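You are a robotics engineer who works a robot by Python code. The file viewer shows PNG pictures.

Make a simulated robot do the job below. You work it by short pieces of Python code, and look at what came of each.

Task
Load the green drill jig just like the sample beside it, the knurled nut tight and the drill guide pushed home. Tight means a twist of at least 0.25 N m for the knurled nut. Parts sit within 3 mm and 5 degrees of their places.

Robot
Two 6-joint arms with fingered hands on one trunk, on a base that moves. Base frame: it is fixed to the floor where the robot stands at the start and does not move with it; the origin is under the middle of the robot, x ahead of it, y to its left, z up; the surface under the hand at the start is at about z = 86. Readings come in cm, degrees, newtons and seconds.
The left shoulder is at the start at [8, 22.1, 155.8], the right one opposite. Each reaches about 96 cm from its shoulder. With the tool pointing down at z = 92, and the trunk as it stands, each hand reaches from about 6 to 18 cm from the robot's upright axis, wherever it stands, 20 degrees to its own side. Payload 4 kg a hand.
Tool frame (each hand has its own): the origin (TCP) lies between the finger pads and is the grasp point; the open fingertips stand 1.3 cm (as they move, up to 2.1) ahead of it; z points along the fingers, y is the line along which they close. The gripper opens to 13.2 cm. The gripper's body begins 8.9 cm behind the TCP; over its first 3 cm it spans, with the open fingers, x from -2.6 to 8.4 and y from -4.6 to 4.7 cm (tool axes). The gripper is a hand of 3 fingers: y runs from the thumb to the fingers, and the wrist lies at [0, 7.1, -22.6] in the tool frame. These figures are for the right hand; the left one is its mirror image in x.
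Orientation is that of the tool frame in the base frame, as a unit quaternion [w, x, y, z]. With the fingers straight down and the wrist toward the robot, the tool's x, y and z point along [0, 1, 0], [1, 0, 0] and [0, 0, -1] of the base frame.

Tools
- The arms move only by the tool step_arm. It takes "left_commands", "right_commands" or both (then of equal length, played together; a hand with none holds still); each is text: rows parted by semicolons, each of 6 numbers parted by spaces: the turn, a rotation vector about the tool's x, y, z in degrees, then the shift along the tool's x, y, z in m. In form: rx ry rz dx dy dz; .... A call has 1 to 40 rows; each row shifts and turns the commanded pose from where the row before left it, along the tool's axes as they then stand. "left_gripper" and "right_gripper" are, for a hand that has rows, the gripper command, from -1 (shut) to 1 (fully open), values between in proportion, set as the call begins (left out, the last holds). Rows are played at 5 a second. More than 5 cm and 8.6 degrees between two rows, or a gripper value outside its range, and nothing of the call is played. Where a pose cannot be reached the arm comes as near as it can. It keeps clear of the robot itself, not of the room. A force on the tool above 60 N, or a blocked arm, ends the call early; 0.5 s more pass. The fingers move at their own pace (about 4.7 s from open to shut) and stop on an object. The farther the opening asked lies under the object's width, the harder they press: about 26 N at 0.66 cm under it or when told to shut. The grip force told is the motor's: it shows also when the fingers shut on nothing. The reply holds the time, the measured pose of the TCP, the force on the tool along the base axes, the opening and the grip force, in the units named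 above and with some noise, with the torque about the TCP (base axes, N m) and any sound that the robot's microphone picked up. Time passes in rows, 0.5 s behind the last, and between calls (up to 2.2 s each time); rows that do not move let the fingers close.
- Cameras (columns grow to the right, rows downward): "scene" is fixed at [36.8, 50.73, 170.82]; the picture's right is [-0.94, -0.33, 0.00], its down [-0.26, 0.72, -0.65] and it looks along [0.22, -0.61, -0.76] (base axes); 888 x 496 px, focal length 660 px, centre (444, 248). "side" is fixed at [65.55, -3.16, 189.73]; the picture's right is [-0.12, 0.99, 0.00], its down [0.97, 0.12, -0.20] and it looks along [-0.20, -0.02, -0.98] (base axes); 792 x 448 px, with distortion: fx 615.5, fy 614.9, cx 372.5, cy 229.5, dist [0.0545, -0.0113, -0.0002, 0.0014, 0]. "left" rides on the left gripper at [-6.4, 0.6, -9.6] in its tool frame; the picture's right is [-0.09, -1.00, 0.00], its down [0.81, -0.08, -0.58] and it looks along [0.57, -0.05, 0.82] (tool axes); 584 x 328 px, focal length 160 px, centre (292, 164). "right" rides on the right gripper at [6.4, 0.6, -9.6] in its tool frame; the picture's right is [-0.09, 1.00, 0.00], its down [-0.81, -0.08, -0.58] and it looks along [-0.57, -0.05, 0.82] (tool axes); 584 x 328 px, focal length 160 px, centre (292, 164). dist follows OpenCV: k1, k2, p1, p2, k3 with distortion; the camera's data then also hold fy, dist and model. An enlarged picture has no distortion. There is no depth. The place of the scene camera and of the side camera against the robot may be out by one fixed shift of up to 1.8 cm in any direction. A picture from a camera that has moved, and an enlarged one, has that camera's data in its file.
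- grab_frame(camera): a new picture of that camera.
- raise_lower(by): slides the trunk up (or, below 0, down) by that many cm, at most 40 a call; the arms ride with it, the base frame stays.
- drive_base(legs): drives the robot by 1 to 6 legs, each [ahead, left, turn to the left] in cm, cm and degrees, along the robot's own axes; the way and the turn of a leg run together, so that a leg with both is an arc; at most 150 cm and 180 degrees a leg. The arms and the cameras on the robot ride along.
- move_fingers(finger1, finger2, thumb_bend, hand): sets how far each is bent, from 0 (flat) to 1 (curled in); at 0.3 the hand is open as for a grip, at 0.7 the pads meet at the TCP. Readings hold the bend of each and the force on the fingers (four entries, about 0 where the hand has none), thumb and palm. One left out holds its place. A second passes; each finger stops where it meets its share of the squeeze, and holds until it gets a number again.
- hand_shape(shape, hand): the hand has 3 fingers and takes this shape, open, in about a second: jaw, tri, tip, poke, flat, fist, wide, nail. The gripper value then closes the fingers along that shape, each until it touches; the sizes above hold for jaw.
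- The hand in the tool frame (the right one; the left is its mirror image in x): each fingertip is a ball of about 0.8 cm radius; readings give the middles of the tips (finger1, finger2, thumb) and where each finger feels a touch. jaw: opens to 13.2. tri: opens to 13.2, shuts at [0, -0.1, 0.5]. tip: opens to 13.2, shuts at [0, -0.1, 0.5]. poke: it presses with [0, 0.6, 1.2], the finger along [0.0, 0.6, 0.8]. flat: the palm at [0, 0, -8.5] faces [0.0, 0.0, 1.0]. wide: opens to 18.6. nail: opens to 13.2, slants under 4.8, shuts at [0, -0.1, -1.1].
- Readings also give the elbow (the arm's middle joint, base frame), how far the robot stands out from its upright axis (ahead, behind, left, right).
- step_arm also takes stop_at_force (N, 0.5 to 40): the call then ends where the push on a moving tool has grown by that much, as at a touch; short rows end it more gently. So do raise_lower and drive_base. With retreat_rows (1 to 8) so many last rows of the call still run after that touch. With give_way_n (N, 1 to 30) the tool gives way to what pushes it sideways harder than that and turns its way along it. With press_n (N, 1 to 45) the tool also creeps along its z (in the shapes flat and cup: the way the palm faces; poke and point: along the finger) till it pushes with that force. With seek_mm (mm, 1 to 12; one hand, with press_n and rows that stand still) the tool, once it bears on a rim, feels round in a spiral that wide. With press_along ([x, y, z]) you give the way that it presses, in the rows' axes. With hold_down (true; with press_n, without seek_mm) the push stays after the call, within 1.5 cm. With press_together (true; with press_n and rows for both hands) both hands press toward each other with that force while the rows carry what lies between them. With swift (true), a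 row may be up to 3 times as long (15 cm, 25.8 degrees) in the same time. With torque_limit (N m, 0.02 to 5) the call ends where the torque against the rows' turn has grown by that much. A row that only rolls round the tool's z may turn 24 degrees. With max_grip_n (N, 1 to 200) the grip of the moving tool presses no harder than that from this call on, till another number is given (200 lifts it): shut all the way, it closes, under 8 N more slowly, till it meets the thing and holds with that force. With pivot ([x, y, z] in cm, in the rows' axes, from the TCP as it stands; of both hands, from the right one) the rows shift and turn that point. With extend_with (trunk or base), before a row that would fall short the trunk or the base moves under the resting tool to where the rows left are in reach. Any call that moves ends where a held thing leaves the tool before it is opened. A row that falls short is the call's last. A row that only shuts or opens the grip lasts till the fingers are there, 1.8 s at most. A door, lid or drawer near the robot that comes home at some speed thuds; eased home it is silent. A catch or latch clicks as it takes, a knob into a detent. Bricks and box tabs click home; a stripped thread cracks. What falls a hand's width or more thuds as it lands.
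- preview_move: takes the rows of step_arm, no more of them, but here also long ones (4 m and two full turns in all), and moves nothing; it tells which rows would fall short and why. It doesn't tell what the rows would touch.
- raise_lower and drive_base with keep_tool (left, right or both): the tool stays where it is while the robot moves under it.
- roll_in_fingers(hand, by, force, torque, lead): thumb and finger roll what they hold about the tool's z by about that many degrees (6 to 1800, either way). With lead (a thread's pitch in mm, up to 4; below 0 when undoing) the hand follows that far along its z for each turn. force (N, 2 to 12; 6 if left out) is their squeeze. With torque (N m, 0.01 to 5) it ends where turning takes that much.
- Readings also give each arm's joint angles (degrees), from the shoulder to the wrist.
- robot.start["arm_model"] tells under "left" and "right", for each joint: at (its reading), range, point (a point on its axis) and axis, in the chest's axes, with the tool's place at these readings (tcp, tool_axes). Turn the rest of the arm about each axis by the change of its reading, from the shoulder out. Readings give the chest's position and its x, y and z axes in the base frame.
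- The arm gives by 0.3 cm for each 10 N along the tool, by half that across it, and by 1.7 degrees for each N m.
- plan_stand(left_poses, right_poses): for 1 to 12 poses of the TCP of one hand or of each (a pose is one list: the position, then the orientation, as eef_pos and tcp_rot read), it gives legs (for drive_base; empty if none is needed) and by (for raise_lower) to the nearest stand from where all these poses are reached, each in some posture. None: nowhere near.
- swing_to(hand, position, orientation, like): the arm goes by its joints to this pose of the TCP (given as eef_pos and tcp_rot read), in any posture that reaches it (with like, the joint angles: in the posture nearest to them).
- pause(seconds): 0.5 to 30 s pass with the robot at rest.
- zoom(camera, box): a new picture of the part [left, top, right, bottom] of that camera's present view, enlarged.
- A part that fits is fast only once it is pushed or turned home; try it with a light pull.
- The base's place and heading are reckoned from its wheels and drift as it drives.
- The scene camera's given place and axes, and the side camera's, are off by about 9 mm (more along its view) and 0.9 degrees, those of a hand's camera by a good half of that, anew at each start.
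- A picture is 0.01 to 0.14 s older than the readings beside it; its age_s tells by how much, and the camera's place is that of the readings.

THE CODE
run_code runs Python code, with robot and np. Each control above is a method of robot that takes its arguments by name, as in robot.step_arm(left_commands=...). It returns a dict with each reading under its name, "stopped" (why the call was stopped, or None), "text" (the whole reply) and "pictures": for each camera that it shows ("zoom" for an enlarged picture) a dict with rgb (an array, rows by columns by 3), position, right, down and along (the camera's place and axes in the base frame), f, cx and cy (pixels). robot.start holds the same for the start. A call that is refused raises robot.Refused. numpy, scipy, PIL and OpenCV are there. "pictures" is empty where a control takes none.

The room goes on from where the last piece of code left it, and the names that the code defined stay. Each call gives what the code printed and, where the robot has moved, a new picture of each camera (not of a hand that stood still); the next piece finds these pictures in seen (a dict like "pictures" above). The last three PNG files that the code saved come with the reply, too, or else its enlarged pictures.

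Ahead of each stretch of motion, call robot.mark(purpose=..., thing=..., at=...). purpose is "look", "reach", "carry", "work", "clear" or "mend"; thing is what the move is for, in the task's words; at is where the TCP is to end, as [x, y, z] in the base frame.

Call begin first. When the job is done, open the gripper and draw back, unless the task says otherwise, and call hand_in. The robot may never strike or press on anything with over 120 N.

Request:
begin()

```text
The code runs in /workdir/runs/start0.
time: 0.0
left_eef_pos: [60.0, 22.11, 94.29]
left_tcp_rot: [-0.001, 0.707, 0.707, -0.001]
left_wrist_force: [-0.3, -0.2, -0.1]
left_moment: [0.01, -0.02, 0.01]
left_opening: 13.21
left_finger_force: 0.1
left_shape: jaw
left_bend: [0.3, 0.3, 0.3]
left_finger forces: [0.0, 0.0, 0.0, 0.0, 0.1, 0.1]
left_fingertips: [[-1.23, 7.43, 0.52], [1.22, 7.47, 0.46], [0.04, -7.48, 0.42]]
left_joint angles: [0.0, 38.8, 0.0, 37.2, 0.0, -115.9, 0.0]
left_elbow: [34.44, 22.26, 128.91]
right_eef_pos: [59.95, -22.07, 94.28]
right_tcp_rot: [-0.001, 0.707, 0.707, 0.0]
right_wrist_force: [0.2, 1.2, 0.3]
right_moment: [-0.02, 0.0, 0.0]
right_opening: 13.19
right_finger_force: 0.1
right_shape: jaw
right_bend: [0.3, 0.3, 0.3]
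right_finger forces: [0.0, 0.1, 0.0, 0.1, 0.0, 0.0]
right_fingertips: [[1.24, 7.44, 0.53], [-1.2, 7.33, 0.48], [-0.09, -7.5, 0.36]]
right_joint angles: [0.0, 38.7, 0.0, 37.3, 0.0, -115.9, 0.0]
right_elbow: [34.35, -22.29, 128.94]
trunk travel left (down, up): [-81.1, 2.9]
robot x, y, heading: [-0.24, 0.12, -0.1]
stands out: [72.6, 29.0, 29.2, 29.3]
chest position: [0.57, -0.0, 155.83]
chest axes: [[1.0, 0.0, -0.0036], [0.0, 1.0, 0.0], [0.0036, 0.0, 1.0]]
at 0 s; pictures: scene, right, left, side
```

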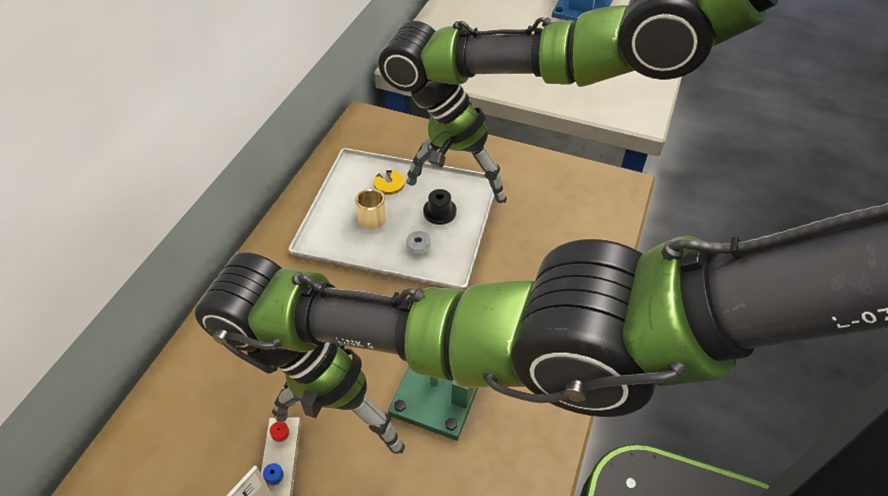

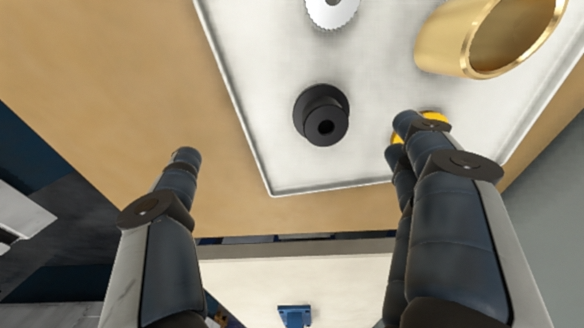

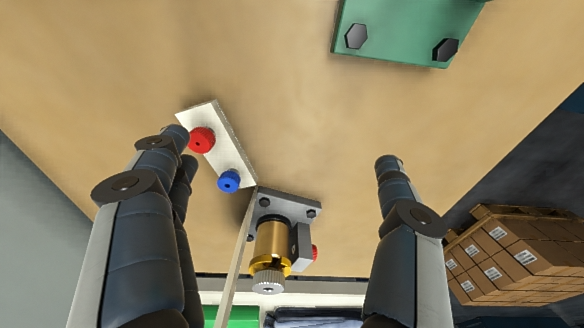

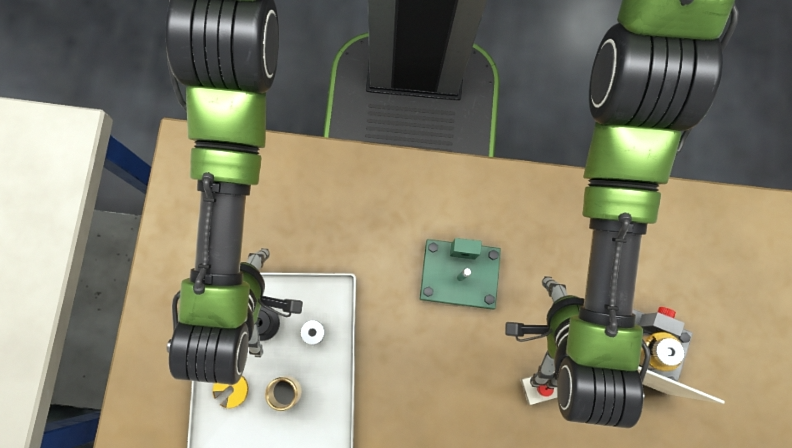

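```python
from PIL import Image
def Z(cam, box, name=None):
    r = robot.zoom(camera=cam, box=box)
    p = r['pictures']['zoom']
    if name: Image.fromarray(p['rgb']).save(name)
    return p
print(robot.start.keys())
for k,p in robot.start['pictures'].items():
    print(k, {kk:vv for kk,vv in p.items() if kk!='rgb'})
print(robot.start['arm_model'])
p1=Z('side',[400,220,530,320],'a.png')
p2=Z('side',[610,290,740,420],'b.png')
p3=Z('left',[210,170,350,310],'c.png')
print({kk:vv for kk,vv in p1.items() if kk!='rgb'}, p1['rgb'].shape)
```

```text
dict_keys(['stopped', 'text', 'time', 'left_eef_pos', 'left_tcp_rot', 'left_wrist_force', 'left_moment', 'left_opening', 'left_finger_force', 'left_shape', 'left_bend', 'left_finger forces', 'left_fingertips', 'left_joint angles', 'left_elbow', 'right_eef_pos', 'right_tcp_rot', 'right_wrist_force', 'right_moment', 'right_opening', 'right_finger_force', 'right_shape', 'right_bend', 'right_finger forces', 'right_fingertips', 'right_joint angles', 'right_elbow', 'trunk travel left (down, up)', 'robot x, y, heading', 'stands out', 'chest position', 'chest axes', 'pictures', 'arm_model'])
scene {'position': array([ 36.8 ,  50.73, 170.82]), 'right': array([-0.9425, -0.3343,  0.    ]), 'down': array([-0.2555,  0.7202, -0.645 ]), 'along': array([ 0.2156, -0.6079, -0.7642]), 'f': 659.8, 'cx': 444.0, 'cy': 248.0, 'age_s': 0.092}
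right {'position': array([ 60.66, -15.69, 103.99]), 'right': array([ 0.9957, -0.0928, -0.0028]), 'down': array([-0.0743, -0.8142,  0.5757]), 'along': array([-0.0558, -0.5731, -0.8176]), 'f': 159.6, 'cx': 292.0, 'cy': 164.0, 'age_s': 0.028}
left {'position': array([ 60.47,  15.77, 103.72]), 'right': array([-0.9957, -0.0927,  0.001 ]), 'down': array([-0.0752,  0.815 ,  0.5744]), 'along': array([-0.0541,  0.572 , -0.8185]), 'f': 159.6, 'cx': 292.0, 'cy': 164.0, 'age_s': 0.024}
side {'position': array([ 65.55,  -3.16, 189.73]), 'right': array([-0.1176,  0.9931,  0.    ]), 'down': array([ 0.9737,  0.1153, -0.1965]), 'along': array([-0.1952, -0.0231, -0.9805]), 'f': 615.5, 'cx': 372.5, 'cy': 229.5, 'fy': 614.9, 'dist': array([ 0.0545, -0.0113, -0.0002,  0.0014,  0.    ]), 'model': 'radial', 'age_s': 0.057}
{'left': {'at': [0.0, 38.75, 0.0, 37.25, 0.0, -115.86, 0.0], 'range': [[-107.0, 107.0], [-66.0, 124.0], [0.0, 0.0], [2.0, 147.0], [-164.0, 164.0], [-115.0, 115.0], [-172.0, 172.0]], 'point': [[7.4, 22.08, 10.4], [7.44, 22.08, 0.04], [14.51, 22.08, -8.71], [33.97, 22.08, -26.73], [43.69, 22.08, -33.03], [66.28, 22.08, -38.57], [61.81, 22.08, -43.96]], 'axis': [[-0.0036, 0.0, 1.0], [0.0, -1.0, 0.0], [0.0, 0.0, 0.0], [0.0, -1.0, 0.0], [-0.9712, 0.0, 0.2384], [0.0, -1.0, 0.0], [0.6382, 0.0, 0.7699]], 'slides': [False, False, False, False, False, False, False], 'tcp': [59.34, 22.08, -61.18], 'tool_axes': [[0.0, 1.0, 0.0], [1.0, 0.0, 0.006], [0.006, 0.0, -1.0]]}, 'right': {'at': [0.0, 38.75, 0.0, 37.33, 0.0, -115.94, 0.0], 'range': [[-107.0, 107.0], [-66.0, 124.0], [0.0, 0.0], [2.0, 147.0], [-164.0, 164.0], [-115.0, 115.0], [-172.0, 172.0]], 'point': [[7.4, -22.08, 10.4], [7.44, -22.08, 0.04], [14.51, -22.08, -8.71], [33.97, -22.08, -26.73], [43.7, -22.08, -33.01], [66.29, -22.08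, -38.53], [61.83, -22.08, -43.92]], 'axis': [[0.0036, 0.0, -1.0], [0.0, -1.0, 0.0], [0.0, 0.0, 0.0], [0.0, -1.0, 0.0], [0.9715, 0.0, -0.2371], [0.0, -1.0, 0.0001], [-0.6382, 0.0, -0.7699]], 'slides': [False, False, False, False, False, False, False], 'tcp': [59.36, -22.09, -61.13], 'tool_axes': [[0.0, 1.0, -0.0001], [1.0, 0.0, 0.006], [0.006, -0.0001, -1.0]]}}
{'position': array([ 65.55,  -3.16, 189.73]), 'right': array([-0.1176,  0.9931,  0.    ]), 'down': array([ 0.9737,  0.1153, -0.1965]), 'along': array([-0.1952, -0.0231, -0.9805]), 'f': 2753.7, 'cx': -16.2, 'cy': 42.4, 'age_s': 0.057} (447, 792, 3)
at 0 s; pictures: a.png, b.png, c.png
```

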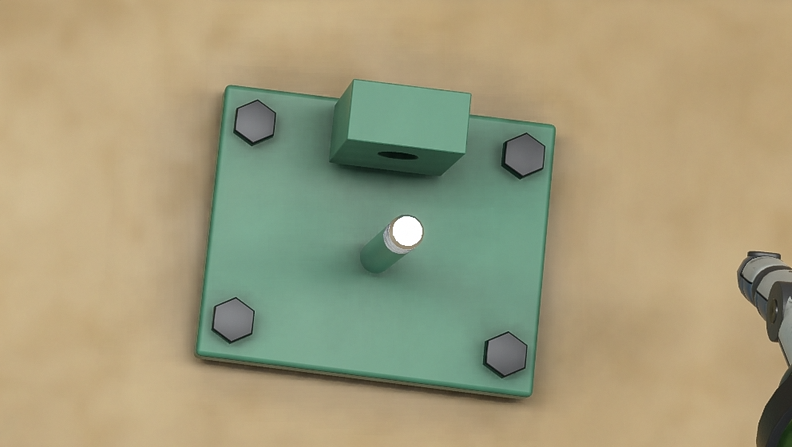

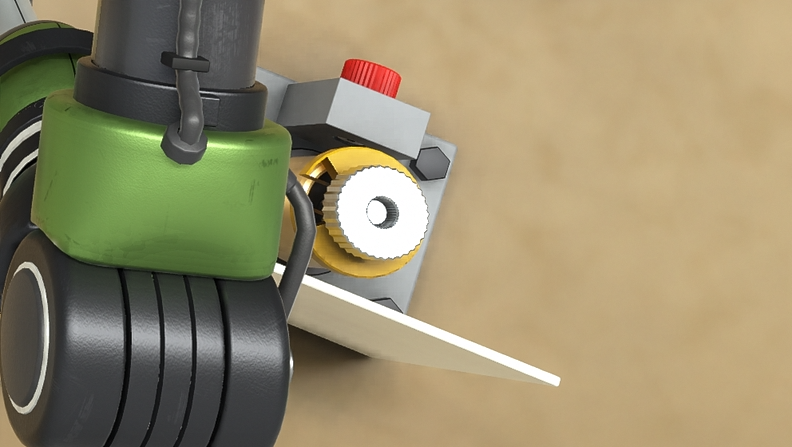

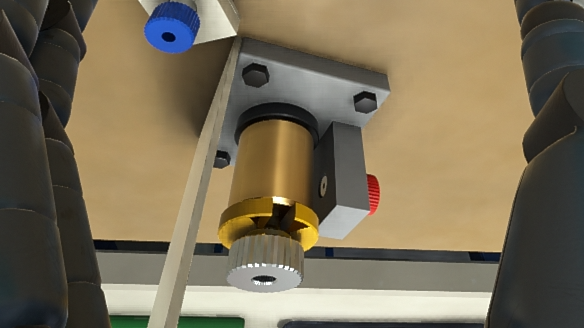

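```python
p4=Z('side',[200,290,360,430],'a.png')
p5=Z('scene',[340,155,480,265],'b.png')
p6=Z('left',[160,90,280,210],'c.png')
```

```text
at 0 s; pictures: a.png, b.png, c.png
```

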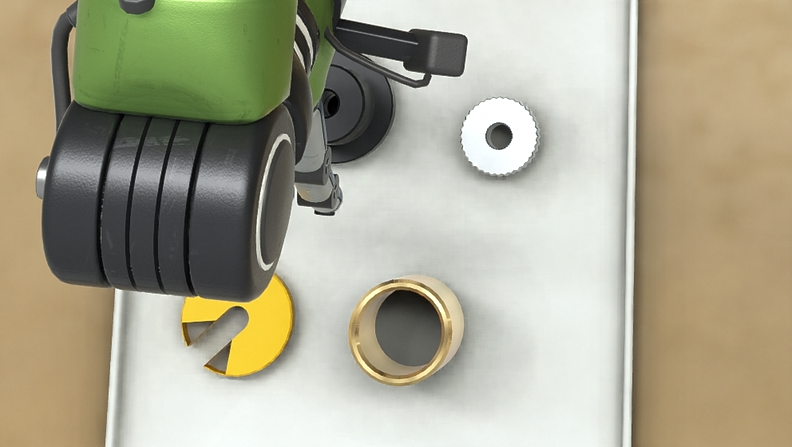

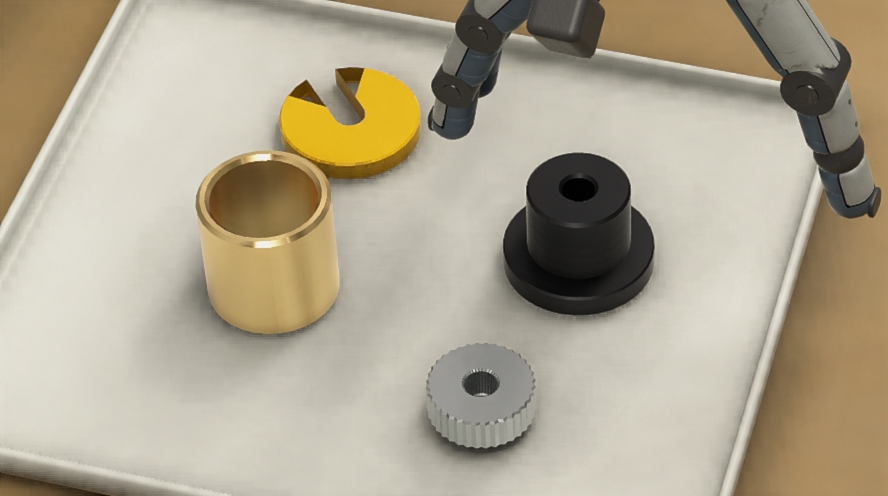

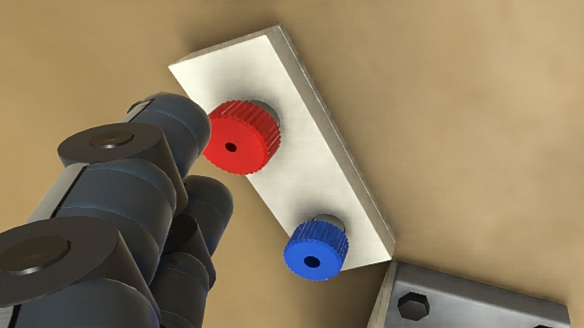

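```python
p7=Z('scene',[215,400,345,496],'a.png')
p8=Z('scene',[375,360,495,445],'b.png')
p9=Z('right',[270,0,584,176],'c.png')
```

```text
at 0 s; pictures: a.png, b.png, c.png
```

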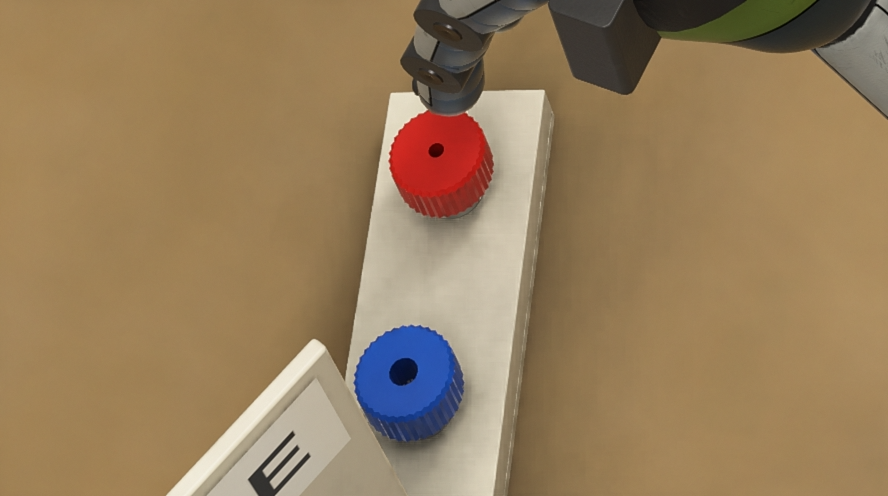

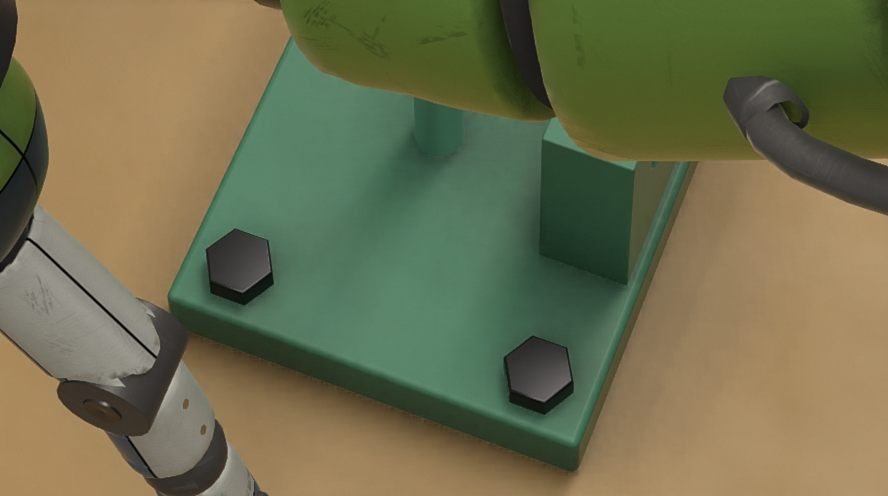

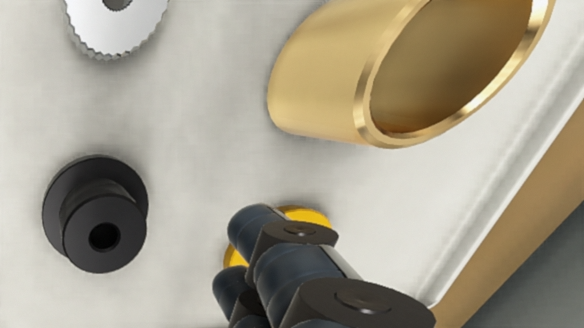

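```python
q1=Z('left',[235,240,325,300],'a.png')
q2=Z('left',[235,195,325,255],'b.png')
q3=Z('side',[635,300,705,380],'c.png')
for q in (q1,q2,q3): print({kk:vv for kk,vv in q.items() if kk!='rgb'}, q['rgb'].shape)
```

```text
{'position': array([ 60.47,  15.77, 103.72]), 'right': array([-0.9957, -0.0927,  0.001 ]), 'down': array([-0.0752,  0.815 ,  0.5744]), 'along': array([-0.0541,  0.572 , -0.8185]), 'f': 872.7, 'cx': 357.6, 'cy': -415.5, 'age_s': 0.024} (328, 584, 3)
{'position': array([ 60.47,  15.77, 103.72]), 'right': array([-0.9957, -0.0927,  0.001 ]), 'down': array([-0.0752,  0.815 ,  0.5744]), 'along': array([-0.0541,  0.572 , -0.8185]), 'f': 872.7, 'cx': 357.6, 'cy': -169.5, 'age_s': 0.024} (328, 584, 3)
{'position': array([ 65.55,  -3.16, 189.73]), 'right': array([-0.1176,  0.9931,  0.    ]), 'down': array([ 0.9737,  0.1153, -0.1965]), 'along': array([-0.1952, -0.0231, -0.9805]), 'f': 3473.9, 'cx': -1257.0, 'cy': -392.3, 'age_s': 0.057} (447, 792, 3)
at 0 s; pictures: a.png, b.png, c.png
```

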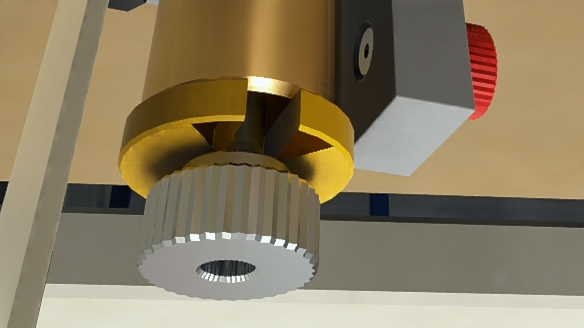

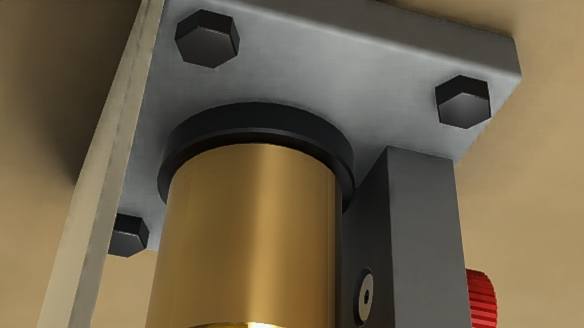

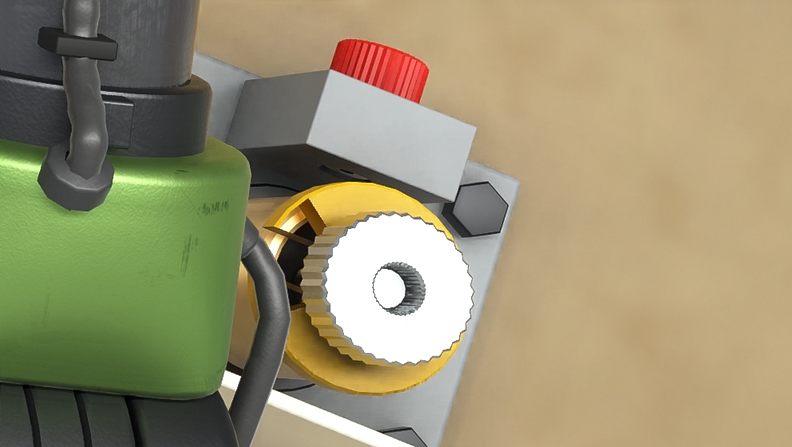

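```python
import cv2, pickle
from scipy.spatial.transform import Rotation as Rot
from scipy.optimize import least_squares
from PIL import ImageDraw
np.set_printoptions(precision=3, suppress=True, linewidth=160)
def ray(p,u,v):
    x=(u-p['cx'])/p['f']; y=(v-p['cy'])/p.get('fy',p['f'])
    if 'dist' in p:
        K=np.array([[p['f'],0,p['cx']],[0,p['fy'],p['cy']],[0,0,1]])
        x,y=cv2.undistortPoints(np.array([[[u,v]]],float),K,np.array(p['dist']))[0,0]
    d=p['along']+x*p['right']+y*p['down']
    return np.array(p['position']), d/np.linalg.norm(d)
def onz(p,u,v,z):
    o,d=ray(p,u,v); return o+d*(z-o[2])/d[2]
def tri(*obs):
    A=np.zeros((3,3));b=np.zeros(3);R=[]
    for p,u,v in obs:
        o,d=ray(p,u,v);M=np.eye(3)-np.outer(d,d);A+=M;b+=M@o;R.append((o,M))
    X=np.linalg.solve(A,b)
    return X,[round(float(np.linalg.norm(M@(X-o))),2) for o,M in R]
def q2R(q): return Rot.from_quat([q[1],q[2],q[3],q[0]]).as_matrix()
def R2q(R):
    q=Rot.from_matrix(R).as_quat(); return [float(q[3]),float(q[0]),float(q[1]),float(q[2])]
print('nut top', tri((p4,499,136),(p5,481,382)))
print('loc top', tri((p5,579,187),(p9,103,236)))
print('bush top', tri((p4,401,332),(p5,264,199)))
print('bolt near-left', tri((p1,524,154),(p8,538,369),(robot.start['pictures']['left'],447,49)))
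print('bolt far-left', tri((p1,506,353),(p8,239,261),(robot.start['pictures']['left'],357,35)))
print('red top', tri((p6,231,147),(p7,436,150)))
print('blue top', tri((p6,312,262),(p7,403,371)))
for z in (87.5,):
    for uv in [(226,86),(555,125),(533,395),(196,356),(375,257)]: print(uv,onz(p1,*uv,z))
s1=Z('side',[400,235,532,309],'a.png')
s2=Z('left',[320,0,500,100],'b.png')
s3=Z('side',[490,350,622,424],'c.png')
```

```text
nut top (array([ 63.601, -12.902,  91.225]), [0.13, 0.13])
loc top (array([ 62.282, -19.37 ,  95.258]), [0.07, 0.07])
bush top (array([ 73.101, -15.954,  94.257]), [0.05, 0.05])
bolt near-left (array([48.342, 14.475, 89.31 ]), [0.98, 0.53, 0.64])
bolt far-left (array([55.678, 14.445, 90.299]), [0.8, 0.25, 0.59])
red top (array([68.694, 23.22 , 91.07 ]), [0.45, 0.45])
blue top (array([66.779, 28.331, 90.956]), [0.42, 0.42])
(226, 86) [45.79   3.707 87.5  ]
(555, 125) [45.818 16.154 87.5  ]
(533, 395) [55.997 16.127 87.5  ]
(196, 356) [56.032  3.625 87.5  ]
(375, 257) [51.586  9.875 87.5  ]
at 0 s; pictures: a.png, b.png, c.png
```

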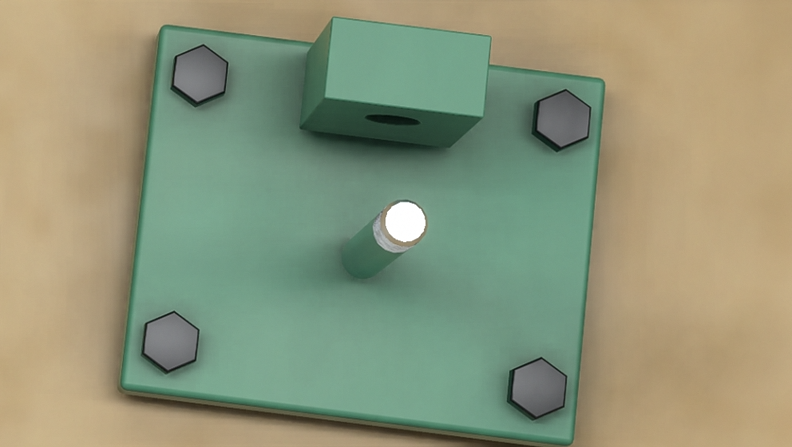

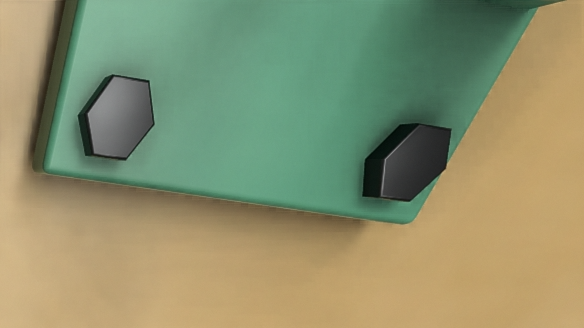

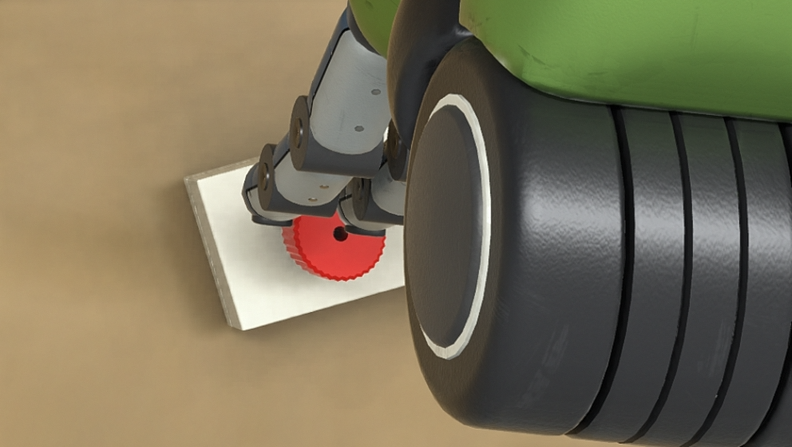

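```python
def proj(p,X):
    d=np.atleast_2d(np.array(X,float))-p['position']
    x=d@p['right']/(d@p['along']); y=d@p['down']/(d@p['along'])
    if 'dist' in p:
        k1,k2,a,b,k3=p['dist']; r2=x*x+y*y; s=1+k1*r2+k2*r2*r2
        x,y=x*s+2*a*x*y+b*(r2+2*x*x), y*s+a*(r2+2*y*y)+2*b*x*y
    return np.stack([p['cx']+p['f']*x,p['cy']+p.get('fy',p['f'])*y],1)
def sphere_outline(p,C,r):
    d=C-p['position'];L=np.linalg.norm(d);d=d/L
    a=np.cross(d,[0.3,0.5,0.8]);a/=np.linalg.norm(a);b=np.cross(d,a)
    t=np.linspace(0,2*np.pi,60)
    rr=r*np.sqrt(L*L-r*r)/L; c=C-d*r*r/L
    return proj(p,c+rr*(np.outer(np.cos(t),a)+np.outer(np.sin(t),b)))
def tips(r,h): 
    return np.array(r[h+'_eef_pos'])+np.array(r[h+'_fingertips'])@q2R(r[h+'_tcp_rot']).T
def draw(p,curves,name=None,scale=1,col=(255,0,255)):
    im=Image.fromarray(p['rgb']).convert('RGB')
    if scale!=1: im=im.resize((int(im.width*scale),int(im.height*scale)),Image.BICUBIC)
    d=ImageDraw.Draw(im)
    for c in curves:
        for u,v in np.atleast_2d(c): d.ellipse([u*scale-.7,v*scale-.7,u*scale+.7,v*scale+.7],fill=col)
    if name: im.save(name)
    return im
def tile(ims,name,cols=2):
    w=max(i.width for i in ims);h=max(i.height for i in ims)
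    T=Image.new('RGB',(w*cols,h*((len(ims)+cols-1)//cols)))
    for k,i in enumerate(ims): T.paste(i,((k%cols)*w,(k//cols)*h))
    T.save(name)
S=robot.start
f1=Z('right',[135,135,233,190]);f2=Z('right',[350,100,475,170]);f3=Z('left',[340,140,438,195]);f4=Z('left',[115,115,240,185])
tile([draw(f,[sphere_outline(f,c,.8) for c in tips(S,h)]) for f,h in ((f1,'right'),(f2,'right'),(f3,'left'),(f4,'left'))],'a.png')
g1=Z('scene',[385,135,533,218]);g2=Z('scene',[265,385,413,468]);g3=Z('side',[200,235,332,309]);g4=Z('side',[490,260,622,334])
tile([draw(f,[sphere_outline(f,c,.8) for c in tips(S,h)]) for f,h in ((g1,'right'),(g2,'left'),(g3,'right'),(g4,'left'))],'b.png')
```

```text
at 0 s; pictures: a.png, b.png
```

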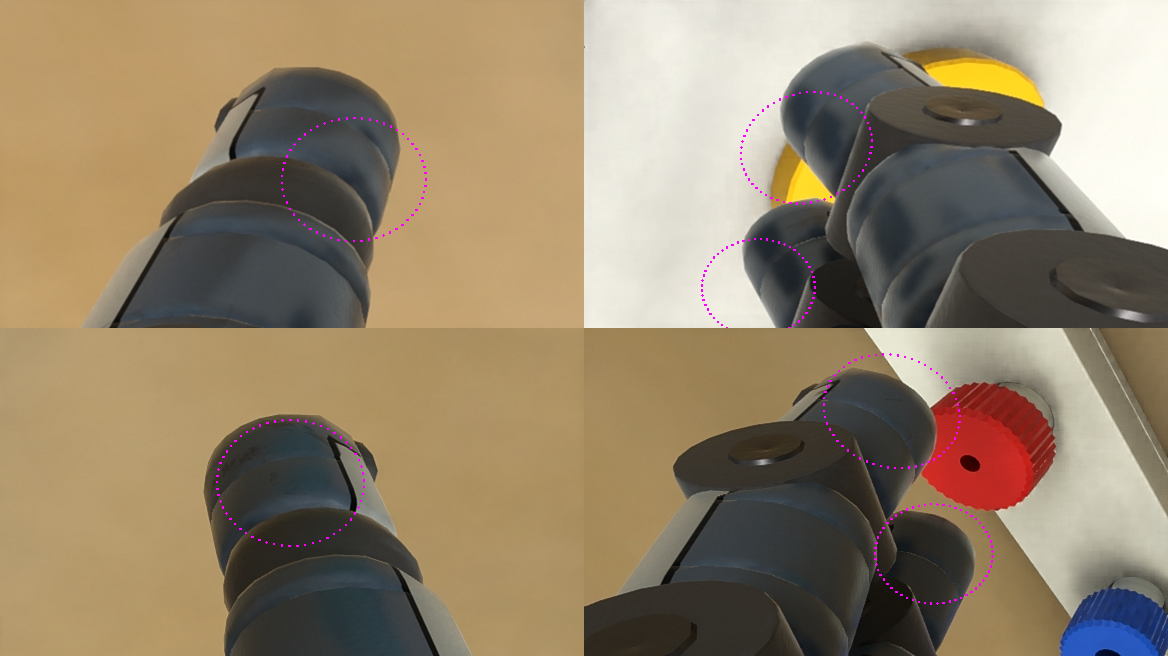

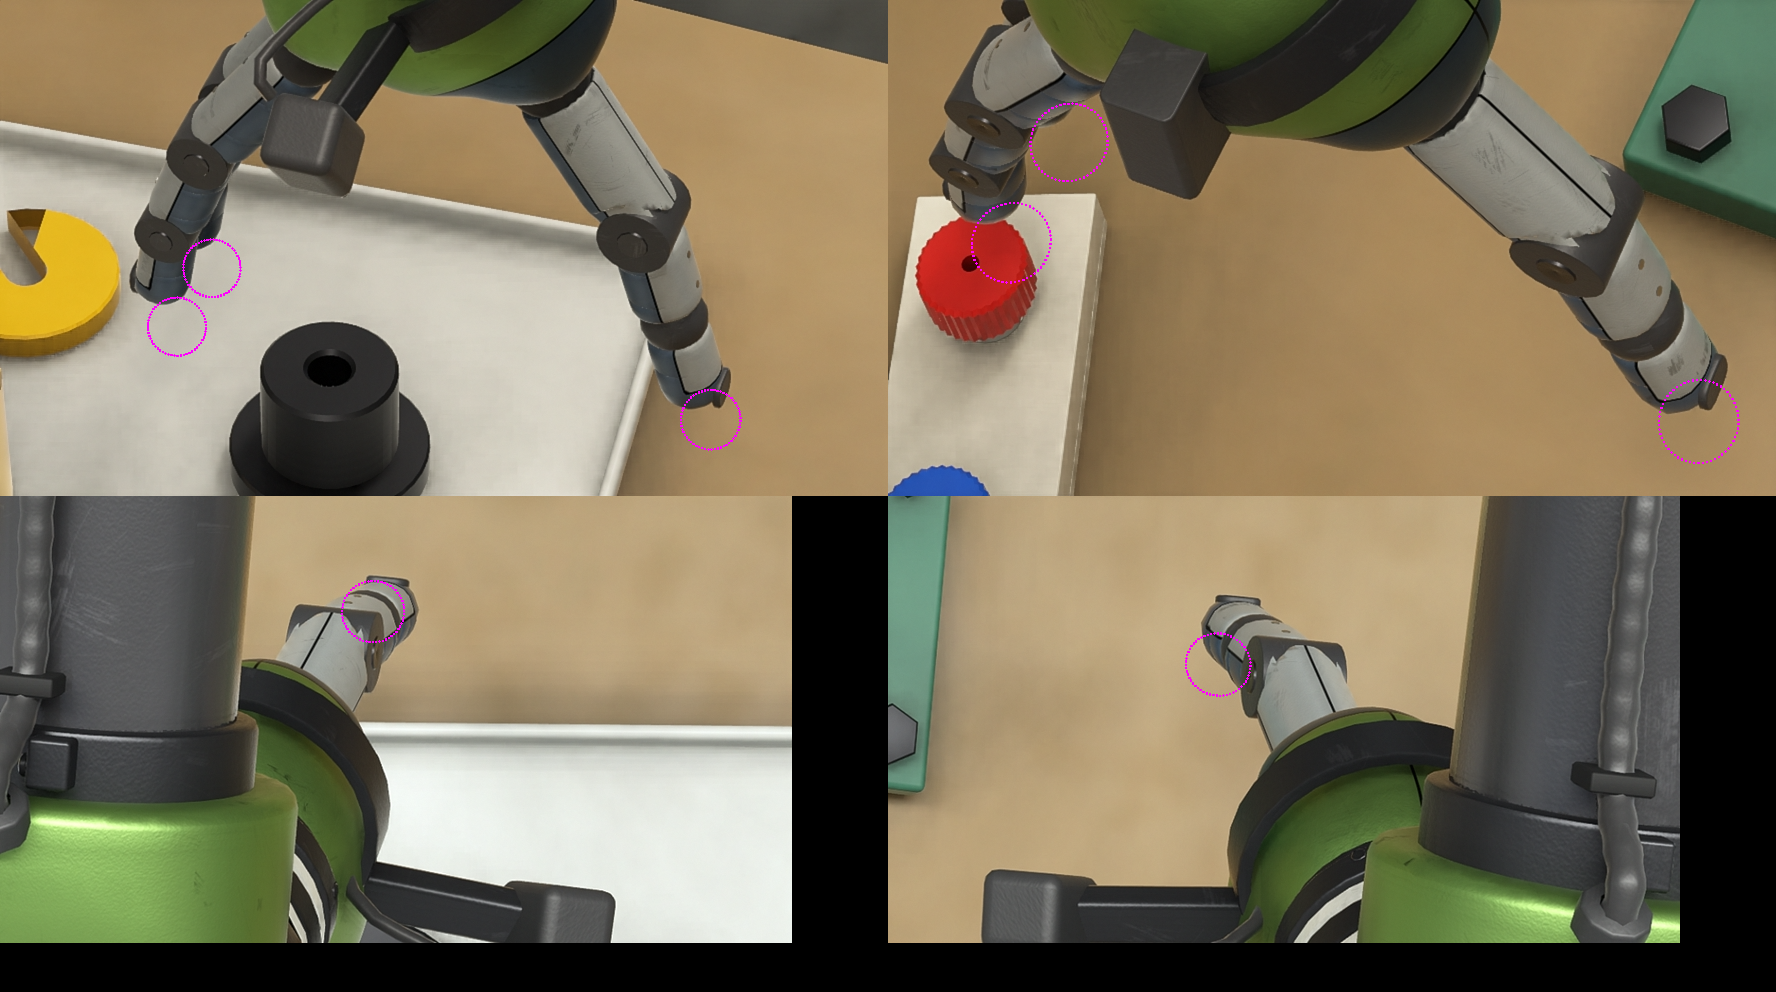

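```python
h1=Z('scene',[335,160,483,243],'a.png')
h2=Z('side',[200,350,332,424],'b.png')
h3=Z('side',[235,285,367,359],'c.png')
```

```text
at 0 s; pictures: a.png, b.png, c.png
```

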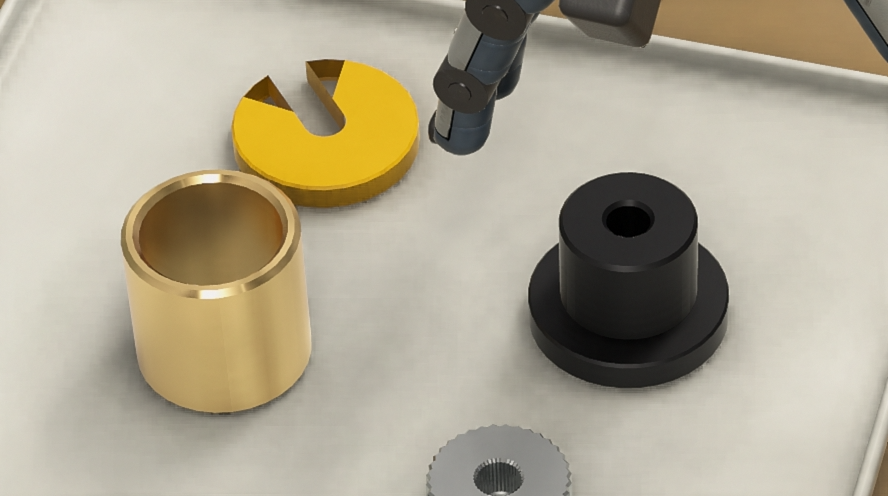

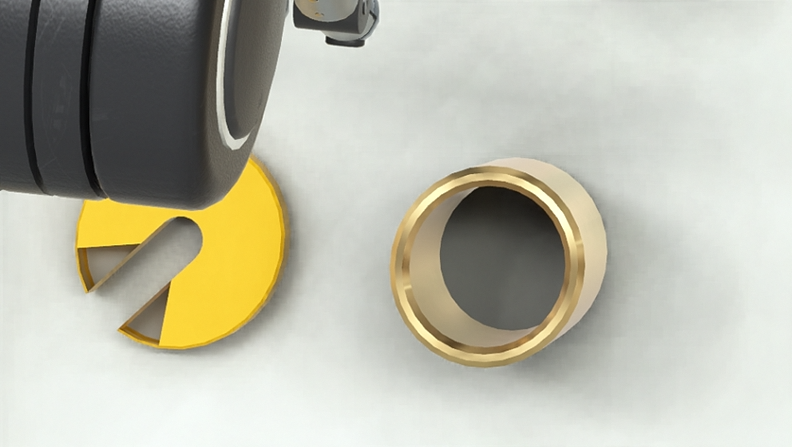

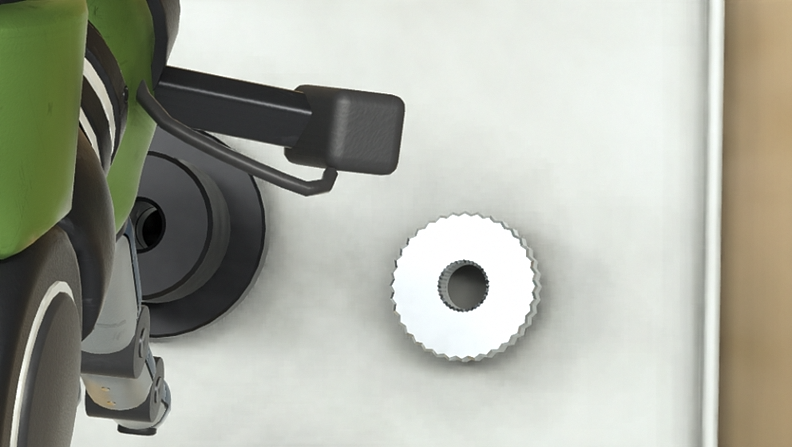

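```python
h4=Z('right',[262,80,387,150]); h5=Z('right',[275,0,400,70]); h6=Z('right',[405,0,584,100]); h7=Z('left',[170,115,268,170]); h8=Z('left',[195,155,293,210]);h9=Z('left',[235,245,333,300])
tile([draw(f,[]) for f in (h4,h5,h6,h7,h8,h9)],'a.png')
h10=Z('scene',[360,200,508,283],'b.png')
```

```text
at 0 s; pictures: a.png, b.png
```

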